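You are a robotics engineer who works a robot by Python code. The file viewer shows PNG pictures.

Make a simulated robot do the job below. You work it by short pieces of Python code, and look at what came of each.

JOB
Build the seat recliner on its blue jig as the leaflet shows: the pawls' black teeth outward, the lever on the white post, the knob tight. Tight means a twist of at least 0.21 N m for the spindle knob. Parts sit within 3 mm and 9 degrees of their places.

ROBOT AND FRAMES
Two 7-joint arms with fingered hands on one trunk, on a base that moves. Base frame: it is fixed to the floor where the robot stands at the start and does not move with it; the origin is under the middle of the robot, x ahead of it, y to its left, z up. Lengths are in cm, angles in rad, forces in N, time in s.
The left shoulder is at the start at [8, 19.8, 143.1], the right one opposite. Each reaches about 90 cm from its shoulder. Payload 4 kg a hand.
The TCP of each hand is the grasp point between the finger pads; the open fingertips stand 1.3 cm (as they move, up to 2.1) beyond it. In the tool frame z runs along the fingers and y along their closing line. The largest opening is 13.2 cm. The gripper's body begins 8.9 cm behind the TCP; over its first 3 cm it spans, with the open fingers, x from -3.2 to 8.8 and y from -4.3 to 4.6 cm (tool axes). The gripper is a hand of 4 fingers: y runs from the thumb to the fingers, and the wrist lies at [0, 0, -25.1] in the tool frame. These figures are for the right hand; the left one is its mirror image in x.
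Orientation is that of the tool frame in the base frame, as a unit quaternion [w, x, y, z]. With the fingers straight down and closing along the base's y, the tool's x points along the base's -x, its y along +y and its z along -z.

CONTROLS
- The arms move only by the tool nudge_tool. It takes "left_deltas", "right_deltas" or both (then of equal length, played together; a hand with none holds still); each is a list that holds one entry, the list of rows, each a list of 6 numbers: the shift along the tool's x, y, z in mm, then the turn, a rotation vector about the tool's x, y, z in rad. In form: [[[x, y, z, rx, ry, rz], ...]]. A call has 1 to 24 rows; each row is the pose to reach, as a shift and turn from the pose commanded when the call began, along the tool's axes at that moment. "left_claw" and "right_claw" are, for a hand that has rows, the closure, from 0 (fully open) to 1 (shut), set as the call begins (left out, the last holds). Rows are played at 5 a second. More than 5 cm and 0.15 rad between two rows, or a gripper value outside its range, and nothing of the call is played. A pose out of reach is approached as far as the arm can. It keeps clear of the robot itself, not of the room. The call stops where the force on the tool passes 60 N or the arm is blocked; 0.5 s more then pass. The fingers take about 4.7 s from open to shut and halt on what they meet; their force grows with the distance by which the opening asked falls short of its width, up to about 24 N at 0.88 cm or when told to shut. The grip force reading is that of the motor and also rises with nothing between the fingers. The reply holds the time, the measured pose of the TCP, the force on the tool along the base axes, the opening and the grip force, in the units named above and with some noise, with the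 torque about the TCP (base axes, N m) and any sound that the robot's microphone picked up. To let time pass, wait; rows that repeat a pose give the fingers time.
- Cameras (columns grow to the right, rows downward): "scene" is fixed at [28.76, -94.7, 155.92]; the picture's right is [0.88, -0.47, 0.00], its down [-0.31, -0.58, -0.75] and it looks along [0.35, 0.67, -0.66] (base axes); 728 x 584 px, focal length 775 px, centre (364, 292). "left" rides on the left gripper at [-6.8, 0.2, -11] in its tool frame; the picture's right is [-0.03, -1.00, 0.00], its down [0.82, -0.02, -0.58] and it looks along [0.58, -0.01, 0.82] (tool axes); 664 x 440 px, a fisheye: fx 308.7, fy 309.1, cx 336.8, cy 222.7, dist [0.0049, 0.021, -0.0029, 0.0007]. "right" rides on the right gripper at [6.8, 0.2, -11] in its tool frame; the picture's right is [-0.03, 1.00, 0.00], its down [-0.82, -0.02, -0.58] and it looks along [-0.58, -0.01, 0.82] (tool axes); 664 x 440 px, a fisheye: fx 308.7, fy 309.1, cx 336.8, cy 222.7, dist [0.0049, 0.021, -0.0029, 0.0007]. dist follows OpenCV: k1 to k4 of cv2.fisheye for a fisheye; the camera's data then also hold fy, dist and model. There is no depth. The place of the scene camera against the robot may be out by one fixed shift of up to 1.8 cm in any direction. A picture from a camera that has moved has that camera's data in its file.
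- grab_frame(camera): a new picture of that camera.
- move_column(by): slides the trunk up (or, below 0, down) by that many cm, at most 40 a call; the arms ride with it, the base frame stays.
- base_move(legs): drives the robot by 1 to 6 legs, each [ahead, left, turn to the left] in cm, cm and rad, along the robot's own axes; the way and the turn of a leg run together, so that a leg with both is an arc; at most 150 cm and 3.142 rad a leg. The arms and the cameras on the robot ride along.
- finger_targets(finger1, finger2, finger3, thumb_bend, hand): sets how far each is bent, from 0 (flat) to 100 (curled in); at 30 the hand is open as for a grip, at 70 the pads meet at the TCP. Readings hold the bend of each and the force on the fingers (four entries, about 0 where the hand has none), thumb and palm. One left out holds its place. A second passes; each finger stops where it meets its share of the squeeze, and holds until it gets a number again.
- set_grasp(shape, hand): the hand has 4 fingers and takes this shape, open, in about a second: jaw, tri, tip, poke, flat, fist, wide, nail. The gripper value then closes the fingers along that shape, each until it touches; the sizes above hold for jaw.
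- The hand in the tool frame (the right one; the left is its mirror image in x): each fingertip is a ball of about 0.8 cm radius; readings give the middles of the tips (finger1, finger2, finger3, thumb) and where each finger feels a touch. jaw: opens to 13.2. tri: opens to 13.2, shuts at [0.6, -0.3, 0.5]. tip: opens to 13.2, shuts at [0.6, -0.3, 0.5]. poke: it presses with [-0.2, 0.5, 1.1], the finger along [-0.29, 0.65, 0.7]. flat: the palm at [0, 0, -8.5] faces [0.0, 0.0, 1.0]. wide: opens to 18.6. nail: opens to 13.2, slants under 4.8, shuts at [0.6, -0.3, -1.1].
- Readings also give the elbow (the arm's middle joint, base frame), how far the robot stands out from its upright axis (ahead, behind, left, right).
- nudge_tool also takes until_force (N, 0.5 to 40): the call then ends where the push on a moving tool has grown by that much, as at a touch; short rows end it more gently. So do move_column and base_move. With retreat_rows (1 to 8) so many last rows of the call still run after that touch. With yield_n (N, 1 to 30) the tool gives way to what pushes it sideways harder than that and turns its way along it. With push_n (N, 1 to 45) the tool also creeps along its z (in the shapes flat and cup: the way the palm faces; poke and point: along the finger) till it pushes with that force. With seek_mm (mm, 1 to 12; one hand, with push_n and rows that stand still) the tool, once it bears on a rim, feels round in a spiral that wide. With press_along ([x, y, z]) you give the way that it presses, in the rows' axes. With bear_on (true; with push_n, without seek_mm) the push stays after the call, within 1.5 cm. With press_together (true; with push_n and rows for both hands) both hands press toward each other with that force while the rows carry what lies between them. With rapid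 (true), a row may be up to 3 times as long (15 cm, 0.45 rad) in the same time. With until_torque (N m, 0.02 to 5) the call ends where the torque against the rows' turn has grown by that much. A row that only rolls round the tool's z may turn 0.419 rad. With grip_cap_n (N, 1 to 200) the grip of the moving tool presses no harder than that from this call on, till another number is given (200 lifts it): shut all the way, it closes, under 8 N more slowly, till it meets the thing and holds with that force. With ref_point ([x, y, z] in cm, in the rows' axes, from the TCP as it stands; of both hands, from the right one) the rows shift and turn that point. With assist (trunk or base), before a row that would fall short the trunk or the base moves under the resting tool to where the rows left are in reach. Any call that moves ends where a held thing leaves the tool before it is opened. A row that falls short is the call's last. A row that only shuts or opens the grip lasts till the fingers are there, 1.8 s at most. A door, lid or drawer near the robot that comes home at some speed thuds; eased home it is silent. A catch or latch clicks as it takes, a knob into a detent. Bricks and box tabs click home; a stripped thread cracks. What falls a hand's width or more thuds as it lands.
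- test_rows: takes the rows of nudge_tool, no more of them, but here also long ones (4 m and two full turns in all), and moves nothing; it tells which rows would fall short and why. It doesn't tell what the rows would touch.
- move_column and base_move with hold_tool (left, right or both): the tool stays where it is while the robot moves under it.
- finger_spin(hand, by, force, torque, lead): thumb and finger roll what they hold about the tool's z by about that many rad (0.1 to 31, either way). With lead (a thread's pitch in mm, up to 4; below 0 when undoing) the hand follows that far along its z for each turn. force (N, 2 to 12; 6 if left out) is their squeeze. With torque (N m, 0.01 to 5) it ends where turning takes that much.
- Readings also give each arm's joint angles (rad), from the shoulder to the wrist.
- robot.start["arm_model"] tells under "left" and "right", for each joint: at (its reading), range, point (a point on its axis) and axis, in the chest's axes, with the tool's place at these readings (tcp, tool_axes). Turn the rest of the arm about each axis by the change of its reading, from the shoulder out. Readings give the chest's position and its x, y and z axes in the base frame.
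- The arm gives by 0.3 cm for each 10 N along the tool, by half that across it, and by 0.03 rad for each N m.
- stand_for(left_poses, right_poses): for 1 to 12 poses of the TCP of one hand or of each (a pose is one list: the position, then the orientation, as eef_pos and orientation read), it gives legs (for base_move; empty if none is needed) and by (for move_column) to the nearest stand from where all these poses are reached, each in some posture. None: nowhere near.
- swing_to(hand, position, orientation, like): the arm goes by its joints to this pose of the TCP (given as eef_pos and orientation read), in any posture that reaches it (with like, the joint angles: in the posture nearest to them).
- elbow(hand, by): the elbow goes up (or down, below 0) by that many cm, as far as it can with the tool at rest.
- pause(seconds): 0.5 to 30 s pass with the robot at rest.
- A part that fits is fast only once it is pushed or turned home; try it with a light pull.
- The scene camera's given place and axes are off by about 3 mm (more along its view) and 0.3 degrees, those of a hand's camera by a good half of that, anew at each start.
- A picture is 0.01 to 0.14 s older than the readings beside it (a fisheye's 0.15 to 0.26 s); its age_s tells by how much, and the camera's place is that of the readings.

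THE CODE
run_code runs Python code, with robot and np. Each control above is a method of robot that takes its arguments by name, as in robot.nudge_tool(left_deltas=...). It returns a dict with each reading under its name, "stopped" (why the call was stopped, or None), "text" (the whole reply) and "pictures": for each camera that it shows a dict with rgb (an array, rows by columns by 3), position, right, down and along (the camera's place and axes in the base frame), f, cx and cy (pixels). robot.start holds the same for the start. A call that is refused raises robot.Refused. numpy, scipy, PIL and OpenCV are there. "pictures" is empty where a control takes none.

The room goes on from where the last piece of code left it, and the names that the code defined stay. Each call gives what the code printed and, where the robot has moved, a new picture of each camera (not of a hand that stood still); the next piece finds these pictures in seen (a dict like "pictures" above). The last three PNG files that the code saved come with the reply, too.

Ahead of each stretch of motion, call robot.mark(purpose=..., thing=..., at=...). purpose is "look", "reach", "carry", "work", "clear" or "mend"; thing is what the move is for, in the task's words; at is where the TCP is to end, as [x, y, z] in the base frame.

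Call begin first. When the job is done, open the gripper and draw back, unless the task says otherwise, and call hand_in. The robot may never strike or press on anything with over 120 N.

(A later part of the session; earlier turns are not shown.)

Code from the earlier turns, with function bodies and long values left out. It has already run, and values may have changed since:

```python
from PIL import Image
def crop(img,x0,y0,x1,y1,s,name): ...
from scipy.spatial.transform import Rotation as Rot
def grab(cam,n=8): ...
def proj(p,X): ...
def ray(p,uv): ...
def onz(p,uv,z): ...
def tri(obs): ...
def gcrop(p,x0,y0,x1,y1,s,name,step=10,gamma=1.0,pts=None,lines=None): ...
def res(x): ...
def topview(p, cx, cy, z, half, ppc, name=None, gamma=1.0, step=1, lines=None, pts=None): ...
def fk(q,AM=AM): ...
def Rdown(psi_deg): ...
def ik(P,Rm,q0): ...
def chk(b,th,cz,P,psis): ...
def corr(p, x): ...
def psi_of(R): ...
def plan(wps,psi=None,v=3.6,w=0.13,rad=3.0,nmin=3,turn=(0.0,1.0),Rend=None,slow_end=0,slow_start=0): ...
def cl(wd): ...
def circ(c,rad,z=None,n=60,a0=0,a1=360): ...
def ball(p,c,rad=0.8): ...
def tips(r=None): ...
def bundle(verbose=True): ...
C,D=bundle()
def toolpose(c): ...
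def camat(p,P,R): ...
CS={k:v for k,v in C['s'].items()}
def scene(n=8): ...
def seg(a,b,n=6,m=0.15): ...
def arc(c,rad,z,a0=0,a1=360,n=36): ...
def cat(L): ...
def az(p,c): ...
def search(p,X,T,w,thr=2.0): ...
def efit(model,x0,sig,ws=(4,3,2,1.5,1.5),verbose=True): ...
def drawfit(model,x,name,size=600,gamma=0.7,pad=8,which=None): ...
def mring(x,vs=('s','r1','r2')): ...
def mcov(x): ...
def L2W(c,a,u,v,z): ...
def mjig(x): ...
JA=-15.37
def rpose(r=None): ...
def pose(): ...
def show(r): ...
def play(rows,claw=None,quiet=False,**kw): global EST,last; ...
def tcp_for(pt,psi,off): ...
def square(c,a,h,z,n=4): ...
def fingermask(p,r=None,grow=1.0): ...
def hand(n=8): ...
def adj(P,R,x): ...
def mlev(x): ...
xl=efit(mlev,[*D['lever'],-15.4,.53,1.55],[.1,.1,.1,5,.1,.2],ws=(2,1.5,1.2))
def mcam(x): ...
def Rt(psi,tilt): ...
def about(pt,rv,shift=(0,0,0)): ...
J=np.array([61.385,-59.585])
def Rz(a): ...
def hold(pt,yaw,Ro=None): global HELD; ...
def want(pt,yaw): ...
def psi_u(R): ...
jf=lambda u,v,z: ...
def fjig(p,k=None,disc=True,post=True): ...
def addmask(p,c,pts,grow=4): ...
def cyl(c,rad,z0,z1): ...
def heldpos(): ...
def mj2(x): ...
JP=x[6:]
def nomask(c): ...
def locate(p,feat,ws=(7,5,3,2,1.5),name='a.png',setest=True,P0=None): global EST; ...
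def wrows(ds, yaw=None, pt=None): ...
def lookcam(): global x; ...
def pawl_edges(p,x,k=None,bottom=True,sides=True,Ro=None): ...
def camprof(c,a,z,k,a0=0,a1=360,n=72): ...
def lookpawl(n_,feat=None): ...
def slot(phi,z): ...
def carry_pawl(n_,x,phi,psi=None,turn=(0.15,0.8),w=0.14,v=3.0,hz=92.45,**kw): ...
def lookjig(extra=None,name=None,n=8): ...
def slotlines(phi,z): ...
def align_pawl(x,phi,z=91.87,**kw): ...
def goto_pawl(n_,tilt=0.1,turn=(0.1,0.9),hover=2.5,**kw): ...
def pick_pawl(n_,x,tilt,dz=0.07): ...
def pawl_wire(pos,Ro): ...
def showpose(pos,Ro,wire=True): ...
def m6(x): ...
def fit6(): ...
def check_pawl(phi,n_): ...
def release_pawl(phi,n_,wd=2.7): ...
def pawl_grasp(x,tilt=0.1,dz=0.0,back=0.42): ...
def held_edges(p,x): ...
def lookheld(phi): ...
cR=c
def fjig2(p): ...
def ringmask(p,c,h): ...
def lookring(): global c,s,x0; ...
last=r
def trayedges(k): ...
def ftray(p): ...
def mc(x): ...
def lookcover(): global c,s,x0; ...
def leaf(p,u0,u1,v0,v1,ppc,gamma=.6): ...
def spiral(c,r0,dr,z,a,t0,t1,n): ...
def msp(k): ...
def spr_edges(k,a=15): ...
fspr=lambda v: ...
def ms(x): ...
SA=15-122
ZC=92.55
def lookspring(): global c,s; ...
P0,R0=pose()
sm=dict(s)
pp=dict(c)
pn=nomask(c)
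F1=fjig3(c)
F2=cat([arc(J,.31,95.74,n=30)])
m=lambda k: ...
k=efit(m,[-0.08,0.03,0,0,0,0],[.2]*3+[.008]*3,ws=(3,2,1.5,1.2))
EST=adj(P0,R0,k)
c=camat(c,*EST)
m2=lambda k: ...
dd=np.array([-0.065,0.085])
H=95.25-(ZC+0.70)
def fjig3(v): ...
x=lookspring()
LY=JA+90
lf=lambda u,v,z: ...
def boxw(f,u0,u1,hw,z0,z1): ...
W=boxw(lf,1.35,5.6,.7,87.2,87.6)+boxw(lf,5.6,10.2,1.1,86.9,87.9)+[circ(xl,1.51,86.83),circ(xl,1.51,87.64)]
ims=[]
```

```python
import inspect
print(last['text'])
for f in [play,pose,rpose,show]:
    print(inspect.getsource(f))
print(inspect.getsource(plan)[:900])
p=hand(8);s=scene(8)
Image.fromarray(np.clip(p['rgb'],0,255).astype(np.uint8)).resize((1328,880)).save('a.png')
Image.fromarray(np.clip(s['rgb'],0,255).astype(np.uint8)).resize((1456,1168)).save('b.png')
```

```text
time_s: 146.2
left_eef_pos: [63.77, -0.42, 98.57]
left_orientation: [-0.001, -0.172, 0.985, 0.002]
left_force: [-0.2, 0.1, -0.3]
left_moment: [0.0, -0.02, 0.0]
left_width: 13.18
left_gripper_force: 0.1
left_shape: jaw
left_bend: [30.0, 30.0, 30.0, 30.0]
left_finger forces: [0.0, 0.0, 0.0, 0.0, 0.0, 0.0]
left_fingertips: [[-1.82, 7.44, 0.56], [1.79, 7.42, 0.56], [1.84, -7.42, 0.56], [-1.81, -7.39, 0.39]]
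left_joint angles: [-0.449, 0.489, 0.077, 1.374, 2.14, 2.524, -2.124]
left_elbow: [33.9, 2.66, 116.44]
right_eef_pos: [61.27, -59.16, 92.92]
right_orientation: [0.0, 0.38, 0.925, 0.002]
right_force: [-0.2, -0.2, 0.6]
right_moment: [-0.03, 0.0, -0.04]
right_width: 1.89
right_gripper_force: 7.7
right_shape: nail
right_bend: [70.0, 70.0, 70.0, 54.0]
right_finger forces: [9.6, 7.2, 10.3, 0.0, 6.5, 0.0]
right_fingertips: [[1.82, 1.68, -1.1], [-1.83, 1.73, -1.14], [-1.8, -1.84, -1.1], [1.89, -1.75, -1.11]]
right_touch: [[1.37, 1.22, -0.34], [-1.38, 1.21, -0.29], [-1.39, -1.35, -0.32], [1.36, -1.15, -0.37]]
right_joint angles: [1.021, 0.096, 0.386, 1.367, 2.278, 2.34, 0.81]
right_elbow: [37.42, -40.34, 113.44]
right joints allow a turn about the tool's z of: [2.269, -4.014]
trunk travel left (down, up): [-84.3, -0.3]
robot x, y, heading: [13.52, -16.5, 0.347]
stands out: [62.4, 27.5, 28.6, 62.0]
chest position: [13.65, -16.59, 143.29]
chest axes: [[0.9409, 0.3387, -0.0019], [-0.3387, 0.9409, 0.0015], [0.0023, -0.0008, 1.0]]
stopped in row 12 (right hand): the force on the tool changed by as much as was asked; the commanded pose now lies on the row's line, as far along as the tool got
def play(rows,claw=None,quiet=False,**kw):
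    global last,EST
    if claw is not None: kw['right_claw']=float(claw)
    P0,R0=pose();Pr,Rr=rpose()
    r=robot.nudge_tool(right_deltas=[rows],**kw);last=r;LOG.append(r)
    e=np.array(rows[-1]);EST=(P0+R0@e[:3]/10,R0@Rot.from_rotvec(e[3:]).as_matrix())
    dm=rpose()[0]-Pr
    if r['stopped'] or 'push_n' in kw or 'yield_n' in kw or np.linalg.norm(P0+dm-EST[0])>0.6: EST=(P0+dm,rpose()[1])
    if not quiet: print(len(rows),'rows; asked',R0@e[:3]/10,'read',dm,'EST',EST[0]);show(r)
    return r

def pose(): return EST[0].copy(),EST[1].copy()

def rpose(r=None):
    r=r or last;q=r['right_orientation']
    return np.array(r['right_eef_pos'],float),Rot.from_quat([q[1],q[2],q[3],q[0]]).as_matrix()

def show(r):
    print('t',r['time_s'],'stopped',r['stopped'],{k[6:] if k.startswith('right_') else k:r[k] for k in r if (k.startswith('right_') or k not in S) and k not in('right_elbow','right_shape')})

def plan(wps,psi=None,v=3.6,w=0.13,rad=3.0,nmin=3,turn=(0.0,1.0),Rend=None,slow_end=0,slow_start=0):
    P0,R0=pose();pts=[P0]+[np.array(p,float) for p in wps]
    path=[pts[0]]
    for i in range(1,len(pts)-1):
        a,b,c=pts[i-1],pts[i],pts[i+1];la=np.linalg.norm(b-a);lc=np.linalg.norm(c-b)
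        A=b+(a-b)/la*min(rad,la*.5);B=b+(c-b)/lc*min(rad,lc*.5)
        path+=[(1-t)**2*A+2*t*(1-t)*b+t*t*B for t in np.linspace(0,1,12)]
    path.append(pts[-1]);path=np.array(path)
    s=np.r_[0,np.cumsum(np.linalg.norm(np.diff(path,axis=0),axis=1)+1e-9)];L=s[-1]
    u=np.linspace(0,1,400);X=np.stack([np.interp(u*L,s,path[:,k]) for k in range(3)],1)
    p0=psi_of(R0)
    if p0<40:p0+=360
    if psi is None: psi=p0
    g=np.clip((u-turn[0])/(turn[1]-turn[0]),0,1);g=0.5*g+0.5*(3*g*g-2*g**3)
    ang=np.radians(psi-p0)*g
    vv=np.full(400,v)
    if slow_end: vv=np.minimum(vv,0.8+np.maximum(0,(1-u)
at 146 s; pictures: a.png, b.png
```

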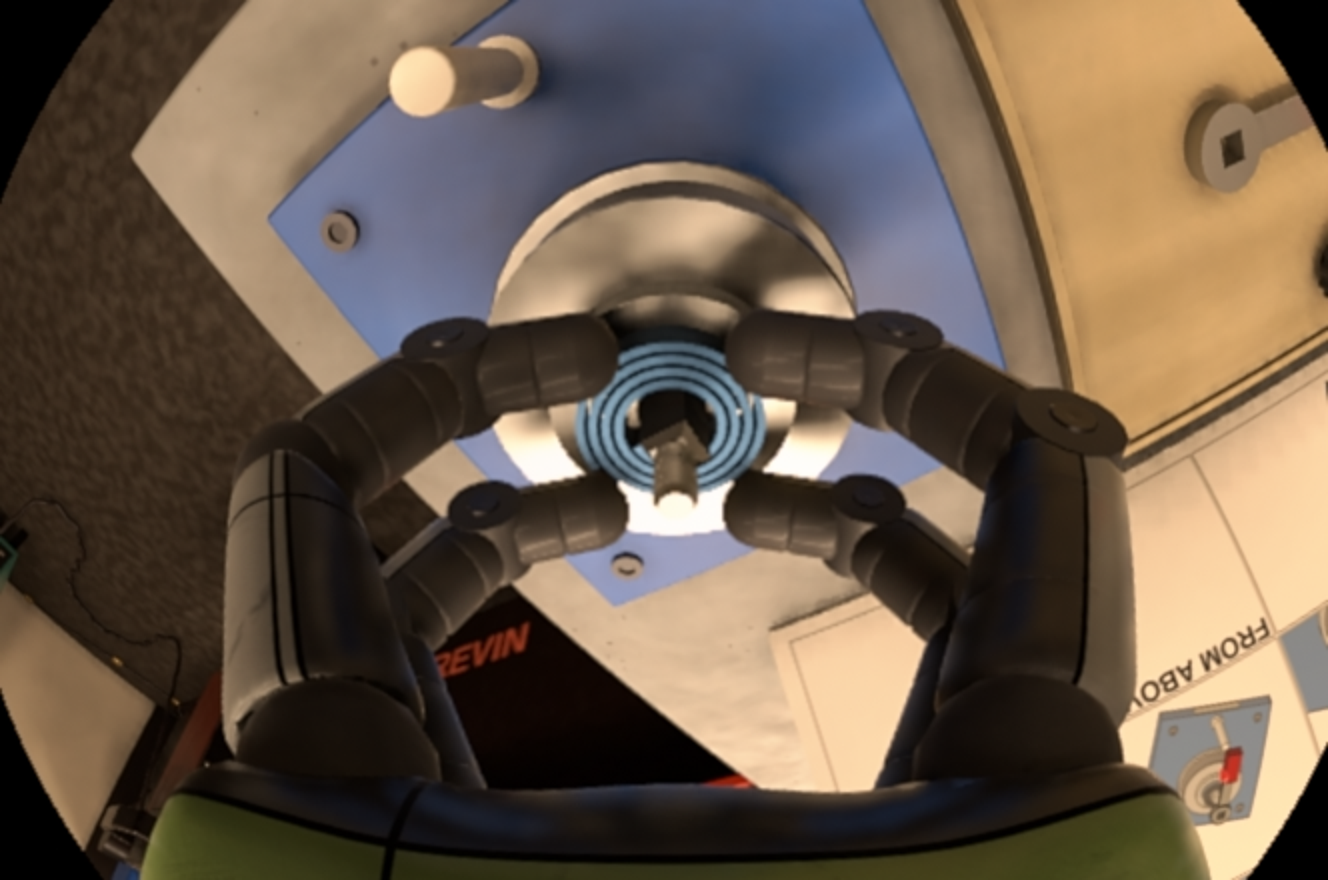

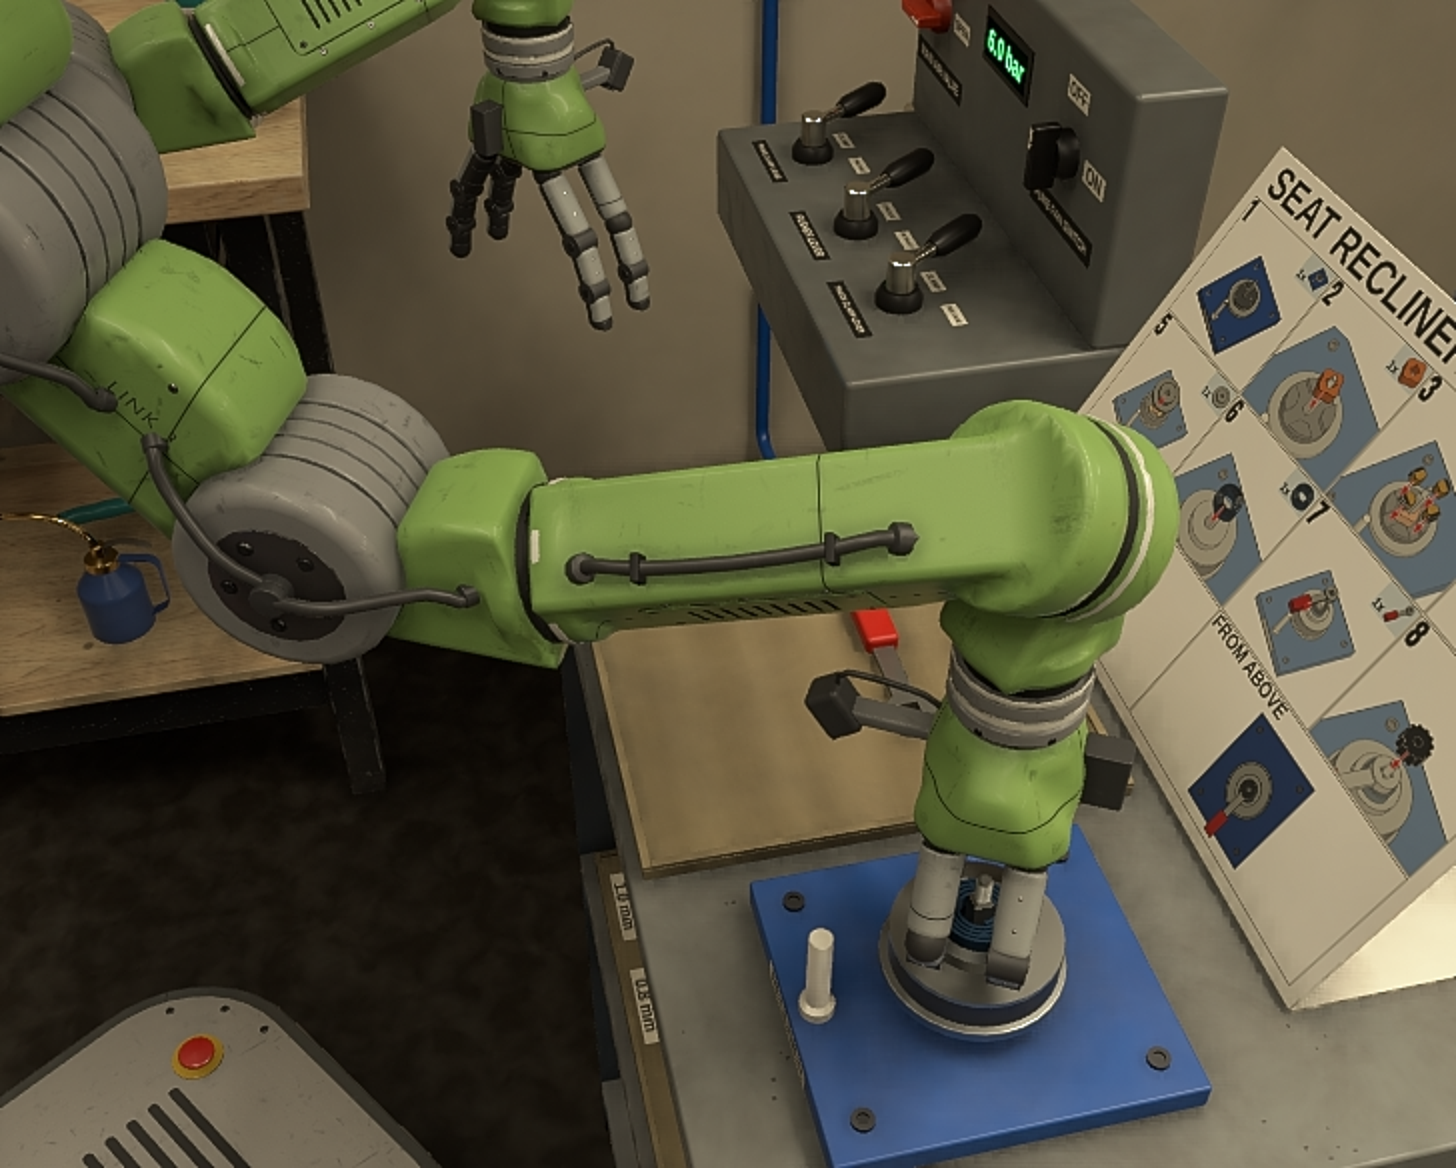

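```python
P,R=pose()
dl=np.array([np.cos(np.radians(LY)),np.sin(np.radians(LY)),0])
GL=np.r_[xl[:2],87.05]+1.8*dl
print(GL)
up=plan([[P[0],P[1],97.6]],v=2.0,slow_start=0.6)
robot.mark(purpose='clear',thing='spring',at=[P[0],P[1],97.6])
r=play([[0]*6]*3+up,claw=cl(3.6))
if not r['stopped']:
    P,R=pose()
    rows=plan([[P[0]+1,P[1]+2,98.4],[GL[0]-1.5,GL[1]-3.5,96.5],[GL[0],GL[1],90.6]],psi=LY,Rend=Rdown(LY),rad=4)
    rows.append(rows[-1])
    t=robot.test_rows(right_deltas=[rows]);print(len(rows),t['text'])
```

```text
[ 69.809 -40.257  87.05 ]
9 rows; asked [-0.     0.     4.831] read [ 0.01 -0.15  5.  ] EST [ 61.379 -59.489  97.6  ]
t 149.6 stopped None {'eef_pos': [61.28, -59.31, 97.92], 'orientation': [0.004, 0.382, 0.924, 0.0], 'force': [0.4, 0.0, -0.1], 'moment': [0.02, 0.02, -0.01], 'width': 3.46, 'gripper_force': 0.0, 'bend': [64.0, 63.0, 64.0, 48.0], 'finger forces': [0.0, 0.0, 0.0, 0.1, 0.0, 0.1], 'fingertips': [[1.77, 2.58, -1.17], [-1.74, 2.62, -1.09], [-1.86, -2.56, -0.99], [1.95, -2.57, -1.12]], 'joint angles': [1.023, 0.045, 0.55, 1.379, 2.105, 2.574, 0.637], "right joints allow a turn about the tool's z of": [2.443, -4.014]}
12 every row is in reach
right fingertips at the last pose, as now bent (base frame): [[72.6, -38.9, 92.1], [71.7, -42.3, 92.1], [66.6, -41.0, 92.0], [67.6, -37.4, 92.1]]
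at 150 s; pictures: scene, right
```

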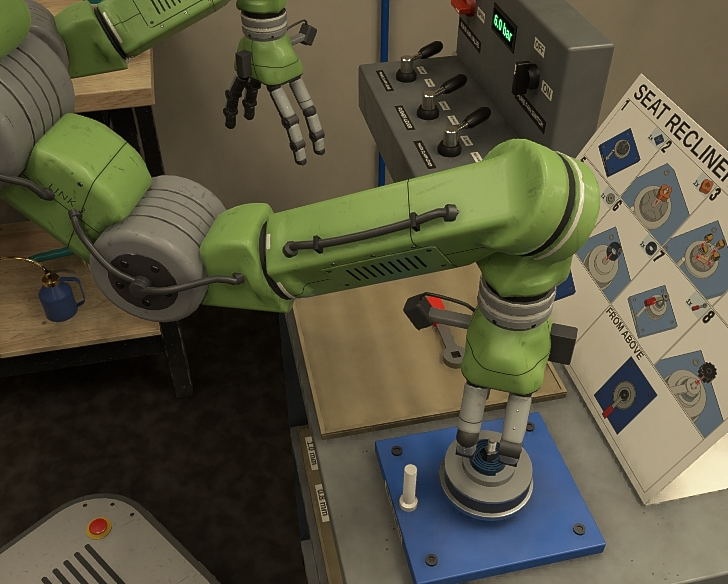

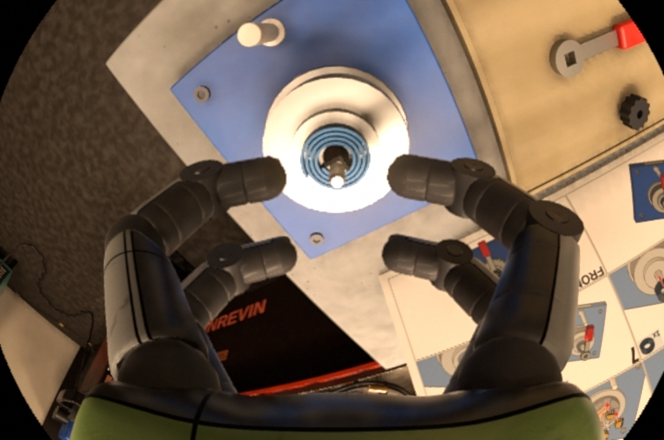

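```python
p=hand(12);s=scene()
c=locate(p,fjig3,name='b.png')
addmask(c,c,cyl(J,.7,93.2,94.4),1);addmask(c,c,cyl(J,.4,94.4,95.8),1)
m2=lambda x:[(c,spr_edges(x,SA))]
x=efit(m2,[*J,93.3,0,0],[.1,.1,.1,.02,.02],ws=(2,1.5));print(x[:2]-J)
drawfit(lambda x:m2(x)+[(s,spr_edges(x,SA))],x,'a.png',650,pad=15,gamma=.6)
```

```text
fit [ 0.066 -0.06   0.245  0.006  0.006  0.001] n 100 med px 0.16 sd [0.011 0.012 0.013 0.001 0.001 0.001]
TCP [ 61.445 -59.549  97.845] psi 135.06 tilt [0.002 0.005] minus reading [ 0.165 -0.239 -0.075] [ 0.073 -0.152  0.001]
fit [ 61.425 -59.594  93.232   0.      0.   ] n 51 med px 0.4 sd [0.011 0.011 0.038 0.02  0.02 ]
[ 0.04  -0.009]
at 150 s; pictures: b.png, a.png
```

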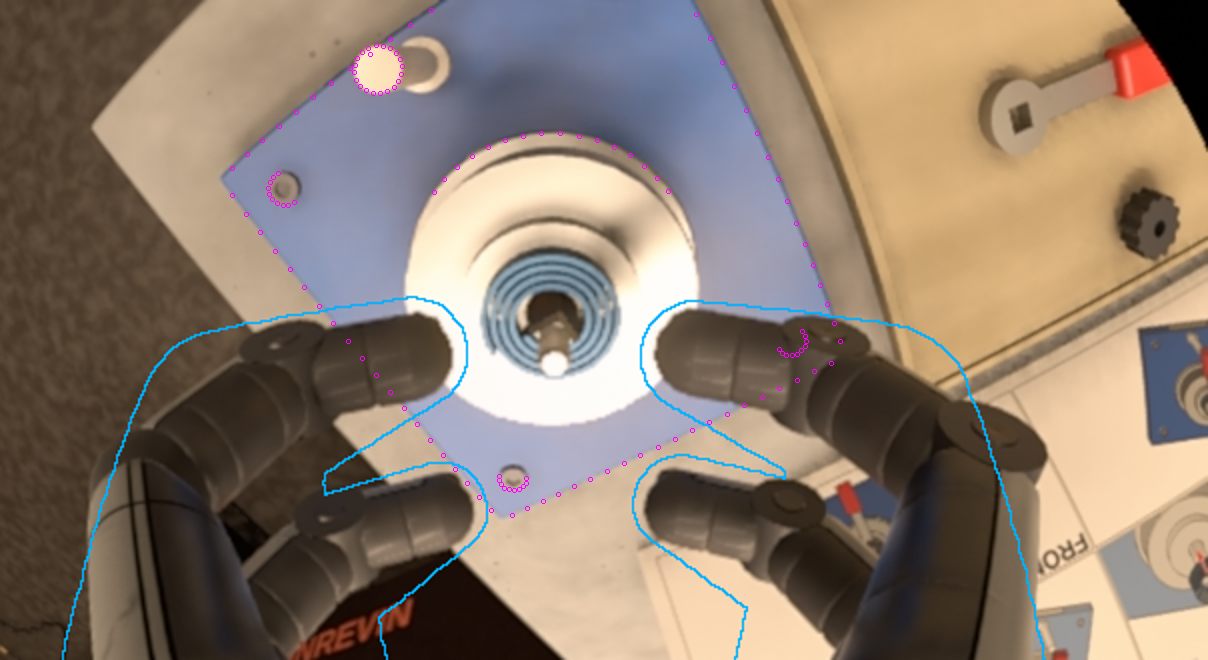

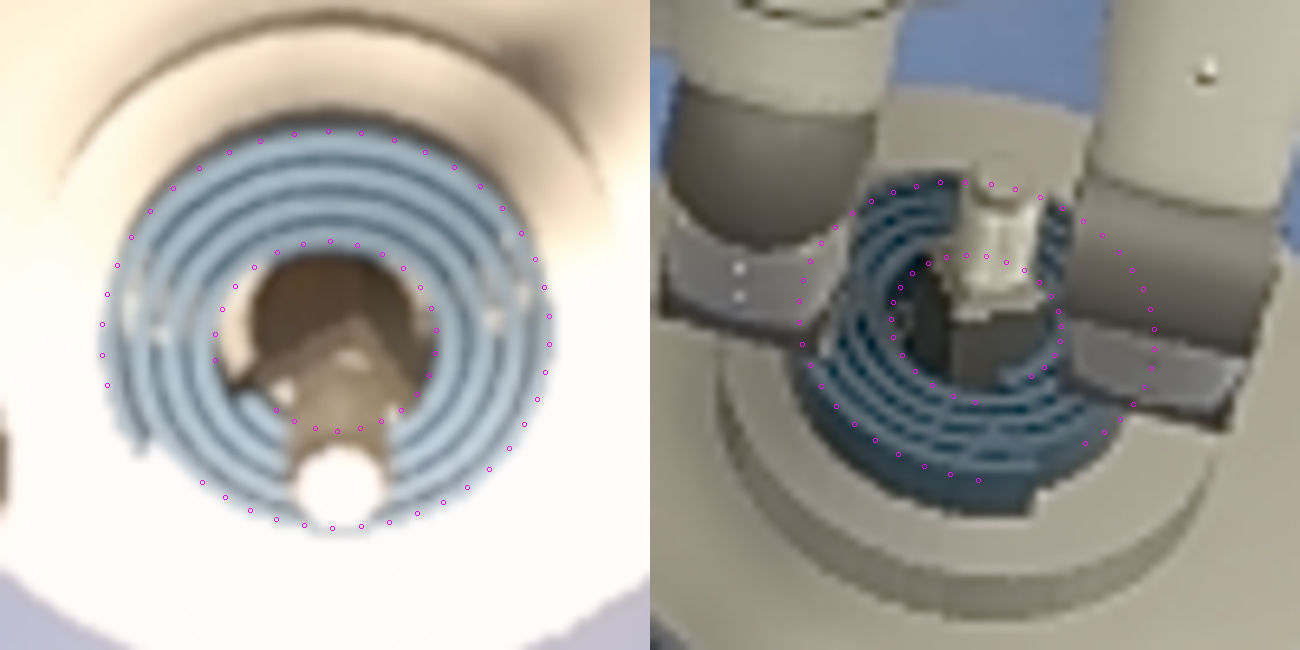

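```python
P,R=pose()
rows=plan([[P[0]+1.5,P[1]+4,98.0],[GL[0]-1.2,GL[1]-3.0,95.5],[GL[0],GL[1],90.3]],psi=LY,Rend=Rdown(LY),rad=4)
rows.append(rows[-1])
t=robot.test_rows(right_deltas=[rows]);print(len(rows),t['text'])
robot.mark(purpose='reach',thing='lever',at=GL.tolist())
r=play(rows,claw=cl(3.8))
p=hand(12);s=scene()
c=locate(p,ftray,name='a.png')
gcrop(s,420,410,560,530,8,'b.png',step=0,gamma=.7,pts=proj(s,spr_edges([*J,93.25,0,0],SA)[0]))
```

```text
12 every row is in reach
right fingertips at the last pose, as now bent (base frame): [[72.6, -38.9, 91.4], [71.6, -42.3, 91.5], [66.6, -41.0, 91.3], [67.6, -37.4, 91.4]]
12 rows; asked [ 8.364 19.292 -7.545] read [ 8.43 19.3  -7.47] EST [ 69.809 -40.257  90.3  ]
t 152.2 stopped None {'eef_pos': [69.71, -40.01, 90.45], 'orientation': [0.005, 0.794, 0.608, -0.001], 'force': [0.1, 0.7, -0.5], 'moment': [0.01, 0.0, 0.0], 'width': 3.64, 'gripper_force': 0.1, 'bend': [63.0, 63.0, 63.0, 47.0], 'finger forces': [0.1, 0.0, 0.0, 0.1, 0.0, 0.0], 'fingertips': [[1.86, 2.67, -1.11], [-1.86, 2.76, -1.06], [-1.71, -2.68, -0.99], [1.94, -2.69, -1.13]], 'joint angles': [0.52, 0.206, 0.099, 1.503, 2.318, 2.264, 2.414], "right joints allow a turn about the tool's z of": [0.524, -5.585]}
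fit [-0.109  0.058 -0.281 -0.012  0.005  0.001] n 99 med px 0.31 sd [0.007 0.008 0.01  0.001 0.001 0.001]
TCP [ 69.7   -40.199  90.019] psi 74.83 tilt [-0.004 -0.018] minus reading [-0.01  -0.189 -0.431] [-0.048 -0.037 -0.199]
at 152 s; pictures: scene, right, a.png, b.png
```

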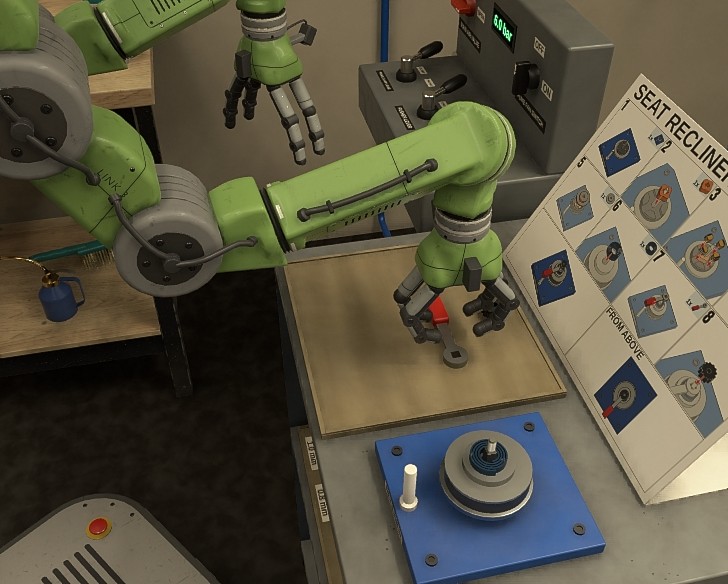

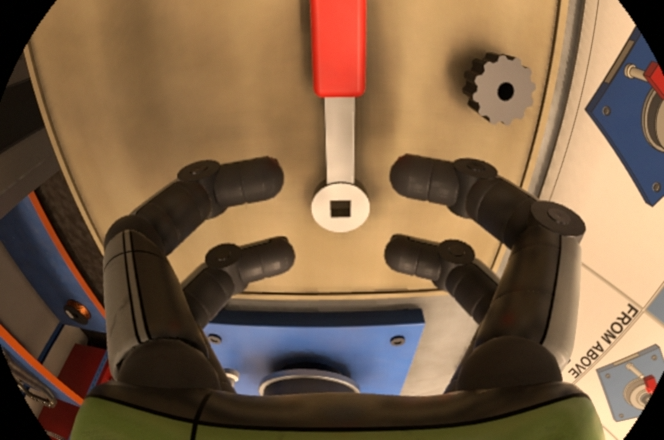

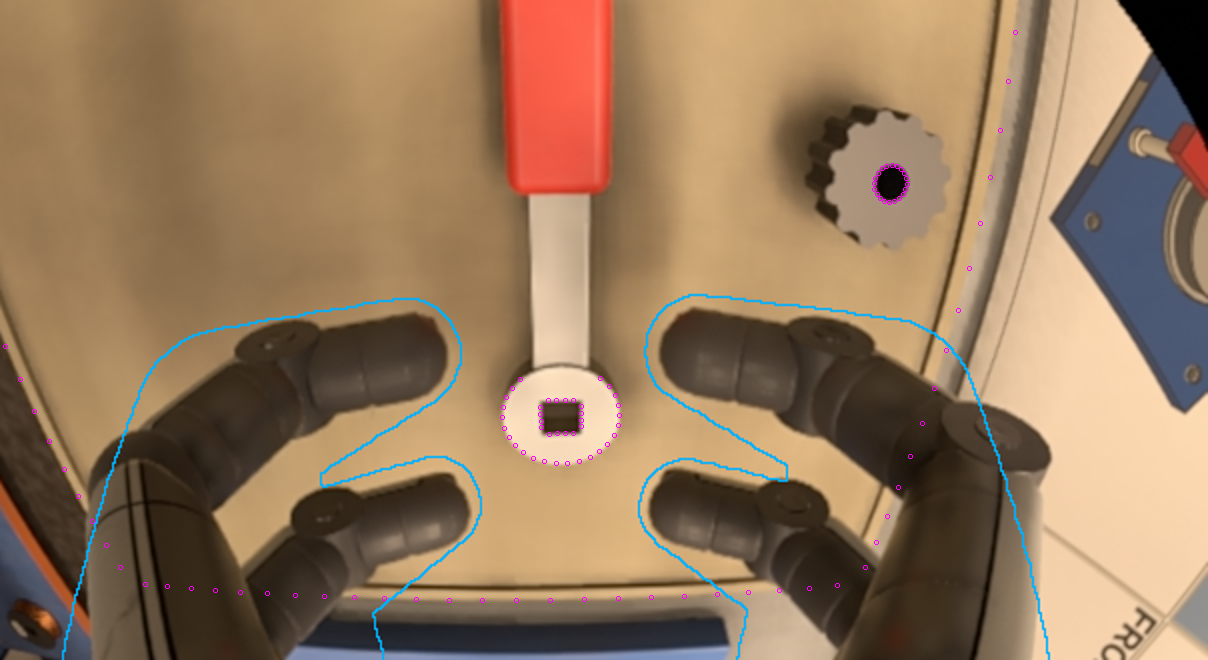

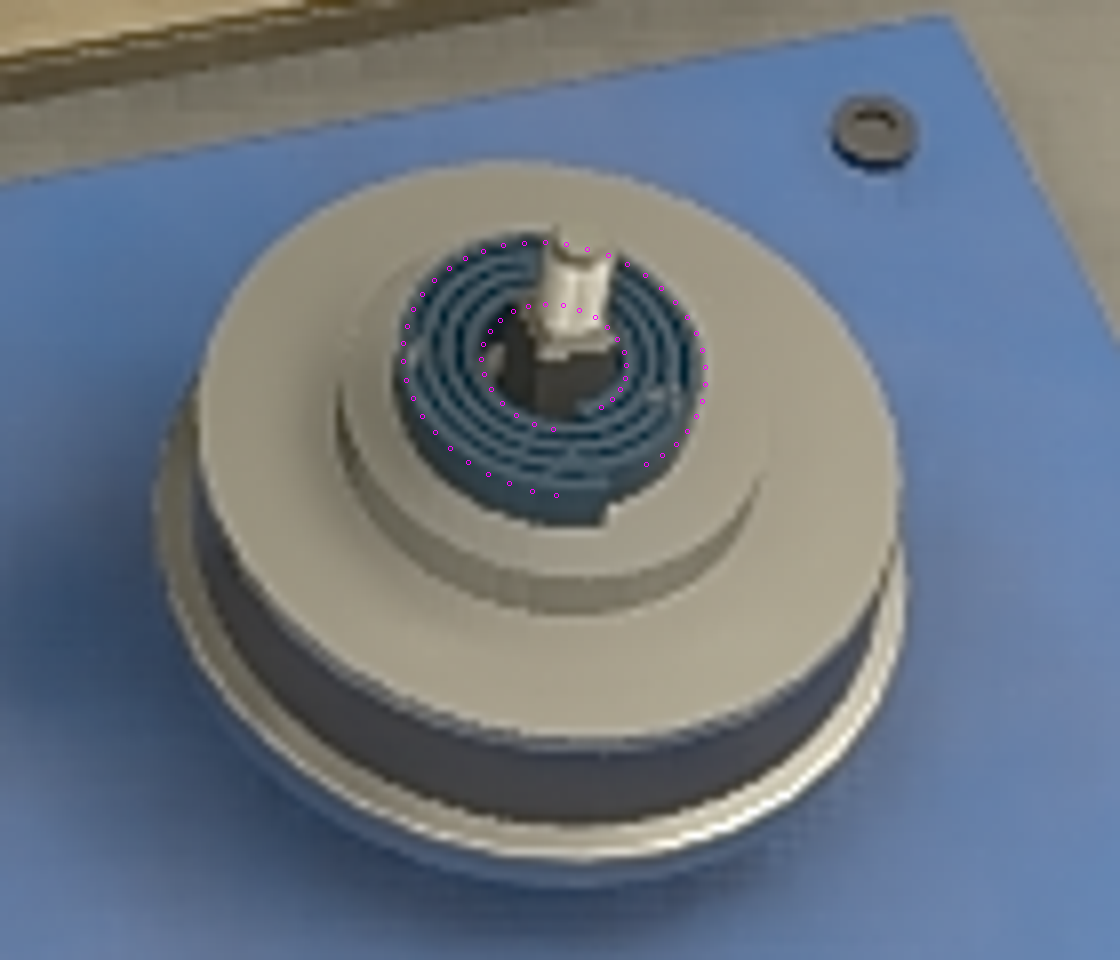

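```python
cL=dict(c)
gcrop(p,300,150,382,240,12,'a.png',step=0,gamma=.8)
gcrop(p,450,40,550,135,10,'b.png',step=0,gamma=.6)
gcrop(s,420,295,490,375,13,'c.png',step=0,gamma=.7)
```

```text
at 152 s; pictures: a.png, b.png, c.png
```

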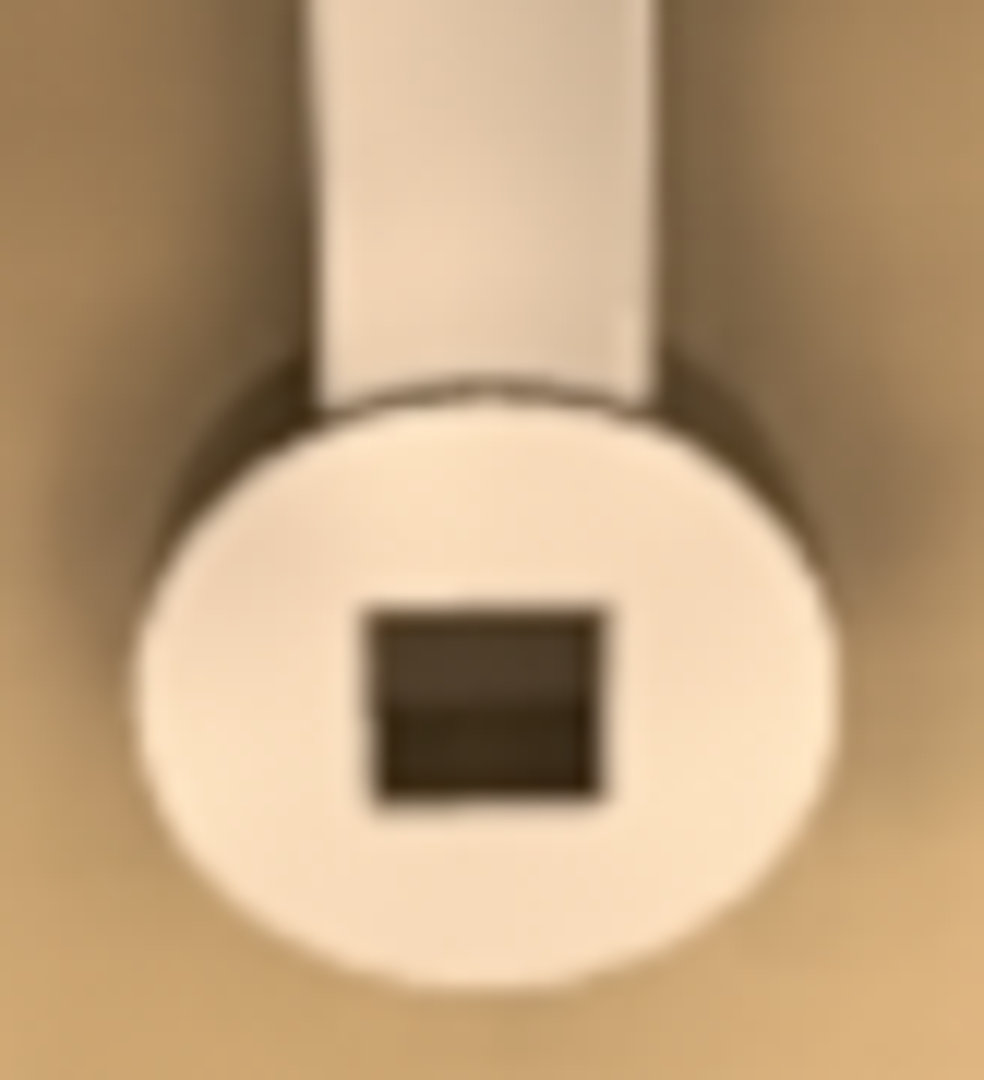

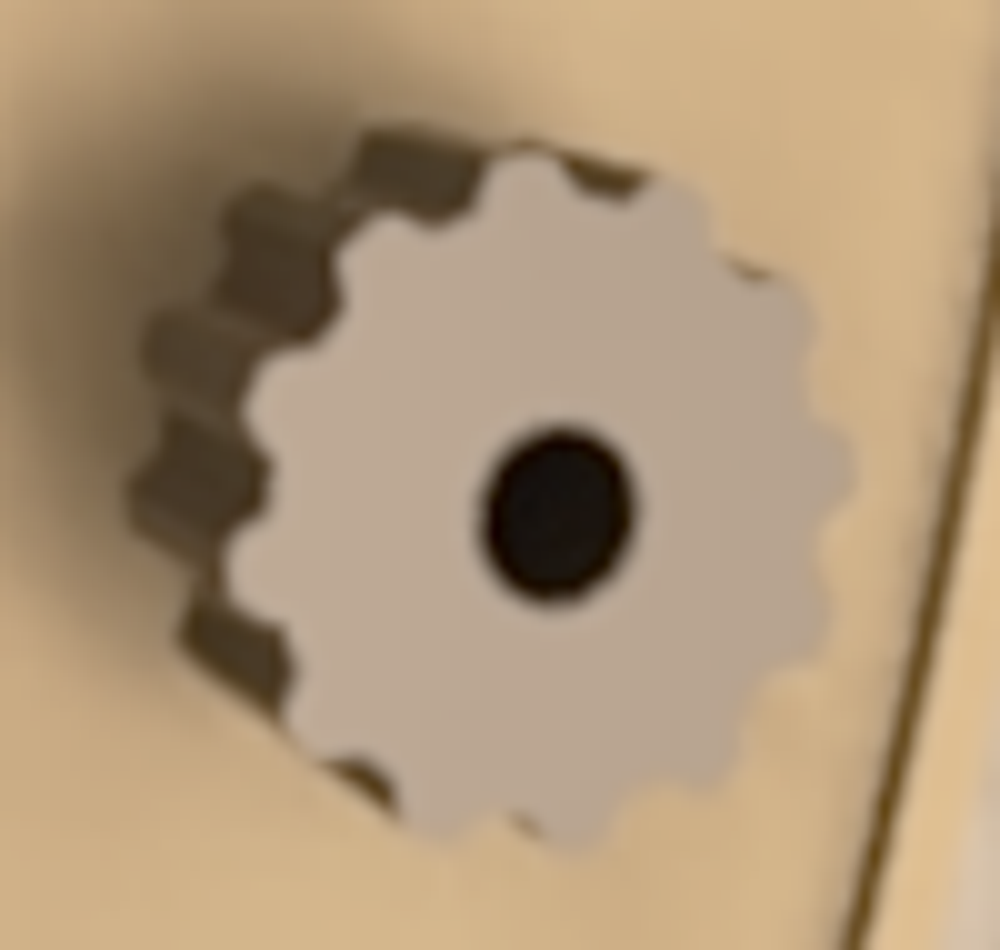

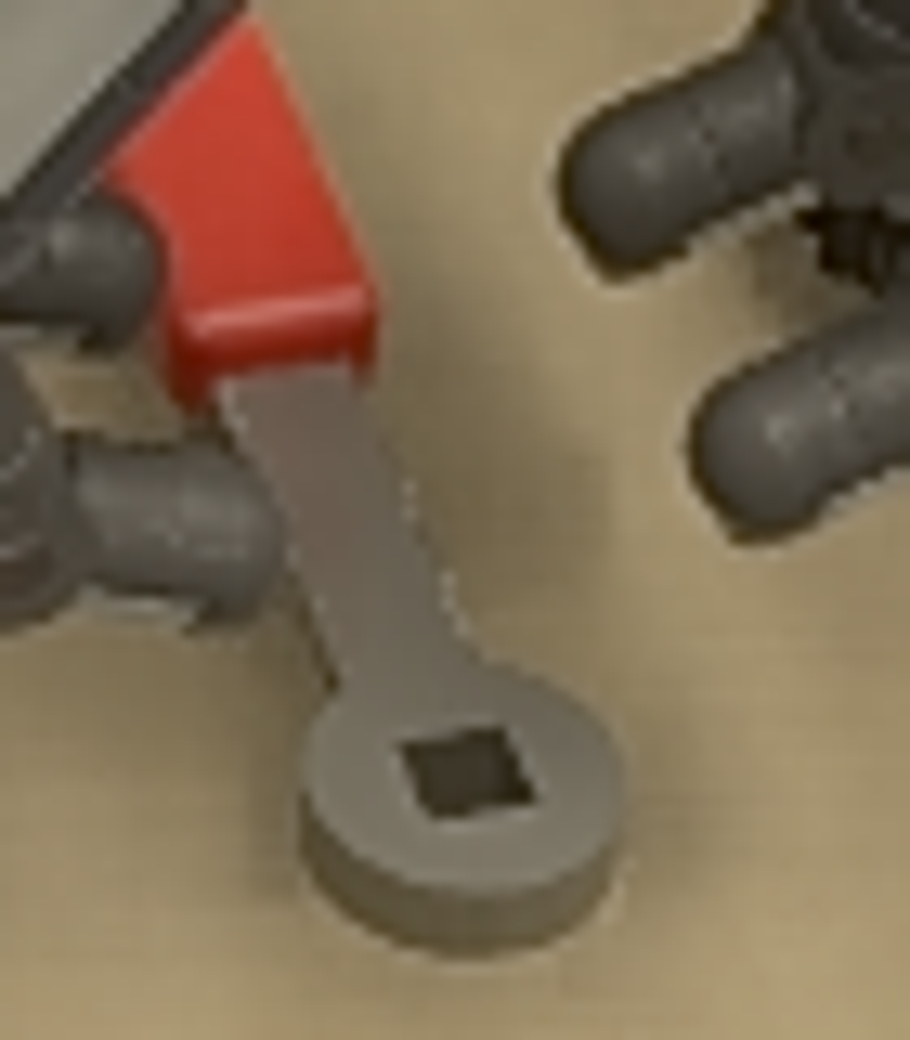

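```python
GL[2]=86.88
P,R=pose()
Rm=(Rot.from_matrix(R)*Rot.from_rotvec(0.7*Rot.from_matrix(R.T@Rdown(LY)).as_rotvec())).as_matrix()
rows=plan([GL],psi=psi_of(Rm),Rend=Rm,v=0.7);rows.append(rows[-1])
r=play(rows,until_force=4)
p=hand(12);s=scene()
c=locate(p,ftray,name='a.png')
P,R=pose();print('hub in tool',R.T@(xl[:3]-P),'arm',R.T@(lf(3.6,0,87.23)-P))
```

```text
8 rows; asked [ 0.109 -0.058 -3.139] read [-0.03 -0.05 -3.28] EST [ 69.809 -40.257  86.88 ]
t 154.1 stopped None {'eef_pos': [69.68, -40.06, 87.17], 'orientation': [0.001, 0.794, 0.608, 0.002], 'force': [-0.8, -0.1, -0.3], 'moment': [0.02, -0.03, 0.0], 'width': 3.64, 'gripper_force': 0.1, 'bend': [63.0, 63.0, 63.0, 47.0], 'finger forces': [0.0, 0.0, 0.0, 0.0, 0.0, 0.0], 'fingertips': [[1.86, 2.67, -1.11], [-1.86, 2.76, -1.06], [-1.71, -2.68, -0.99], [1.94, -2.69, -1.13]], 'joint angles': [0.527, 0.229, 0.042, 1.44, 2.424, 2.105, 2.505], "right joints allow a turn about the tool's z of": [0.349, -5.585]}
fit [-0.055  0.054 -0.027 -0.005  0.006 -0.008] n 96 med px 0.22 sd [0.004 0.006 0.006 0.001 0.001 0.001]
TCP [ 69.754 -40.203  86.853] psi 74.51 tilt [-0.002 -0.003] minus reading [ 0.074 -0.143 -0.317] [-0.116 -0.185 -0.126]
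hub in tool [-1.84   0.071 -0.783] arm [ 1.761  0.063 -0.382]
at 154 s; pictures: scene, right, a.png
```

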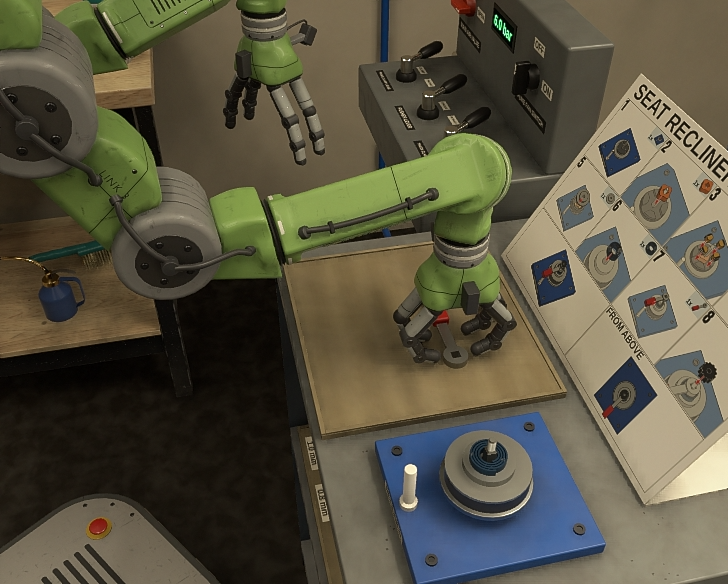

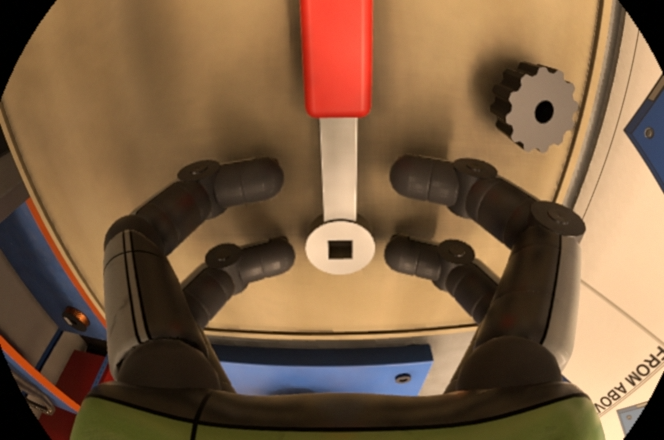

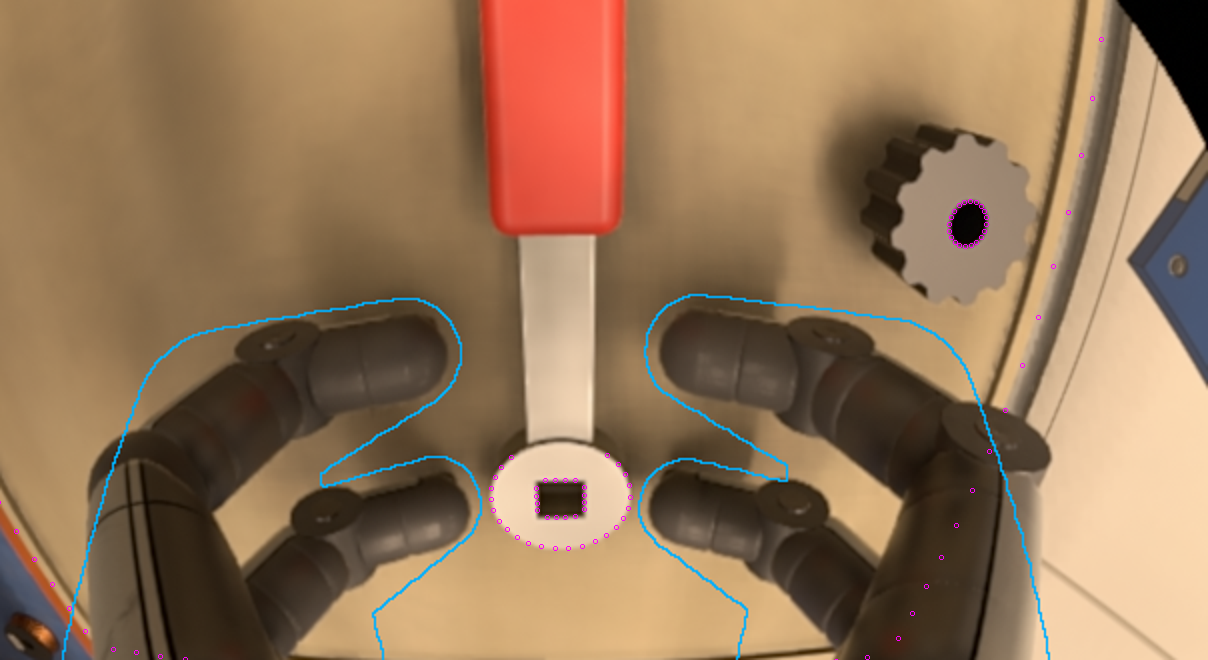

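```python
cL2=dict(c)
r=play([[0]*6],claw=1,grip_cap_n=10)
def lev_edges(k,handle=True,hole=True):
    # k: x,y,ztop,yaw(deg, handle direction),roll,pitch
    L=[arc([0,0],1.513,0,40,320,30)]
    if hole: L.append(square([0,0],0,.52,0))
    for v in(-1,1):
        L.append(seg(np.array([1.9,.7*v,-.2]),np.array([5.7,.7*v,-.2]),12))
        if handle: L.append(seg(np.array([6.6,HW*v,0.15]),np.array([9.5,HW*v,0.15]),10))
    X,T=cat(L);Rm=Rz(k[3])@Rot.from_rotvec([k[4],k[5],0]).as_matrix()
    return X@Rm.T+np.array(k[:3]),T@Rm.T
HW=1.07
p=hand(12);s=scene()
c=locate(p,ftray,name='a.png')
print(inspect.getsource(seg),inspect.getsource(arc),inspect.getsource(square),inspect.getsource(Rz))
```

```text
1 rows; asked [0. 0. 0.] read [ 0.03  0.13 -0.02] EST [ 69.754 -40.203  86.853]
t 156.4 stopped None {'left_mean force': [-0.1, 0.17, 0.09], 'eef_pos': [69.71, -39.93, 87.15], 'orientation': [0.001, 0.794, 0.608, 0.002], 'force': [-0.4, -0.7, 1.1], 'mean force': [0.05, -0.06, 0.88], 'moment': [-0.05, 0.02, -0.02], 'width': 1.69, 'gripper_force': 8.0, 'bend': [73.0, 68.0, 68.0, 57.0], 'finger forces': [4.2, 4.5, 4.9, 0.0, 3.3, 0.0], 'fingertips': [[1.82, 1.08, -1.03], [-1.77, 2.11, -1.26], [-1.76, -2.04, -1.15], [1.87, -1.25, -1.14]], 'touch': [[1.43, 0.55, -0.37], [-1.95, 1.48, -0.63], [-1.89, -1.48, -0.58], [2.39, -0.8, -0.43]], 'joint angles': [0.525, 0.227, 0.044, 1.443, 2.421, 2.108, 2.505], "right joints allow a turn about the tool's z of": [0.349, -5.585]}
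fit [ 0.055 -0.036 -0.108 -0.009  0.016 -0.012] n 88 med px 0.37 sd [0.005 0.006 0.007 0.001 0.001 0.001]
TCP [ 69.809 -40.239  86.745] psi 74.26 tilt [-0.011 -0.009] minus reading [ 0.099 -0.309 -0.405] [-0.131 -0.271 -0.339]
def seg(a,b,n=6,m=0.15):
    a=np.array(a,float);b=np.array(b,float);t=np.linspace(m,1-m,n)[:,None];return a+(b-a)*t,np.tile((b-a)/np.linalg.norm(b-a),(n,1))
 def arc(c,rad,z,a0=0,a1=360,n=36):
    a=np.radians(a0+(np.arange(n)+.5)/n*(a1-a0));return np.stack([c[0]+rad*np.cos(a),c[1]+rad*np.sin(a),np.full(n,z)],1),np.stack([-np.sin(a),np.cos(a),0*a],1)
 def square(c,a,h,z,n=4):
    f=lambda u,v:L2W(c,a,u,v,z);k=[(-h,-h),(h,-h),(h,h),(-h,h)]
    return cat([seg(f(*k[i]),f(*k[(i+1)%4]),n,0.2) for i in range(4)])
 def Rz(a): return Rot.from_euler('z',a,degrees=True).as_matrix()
at 156 s; pictures: scene, right, a.png
```

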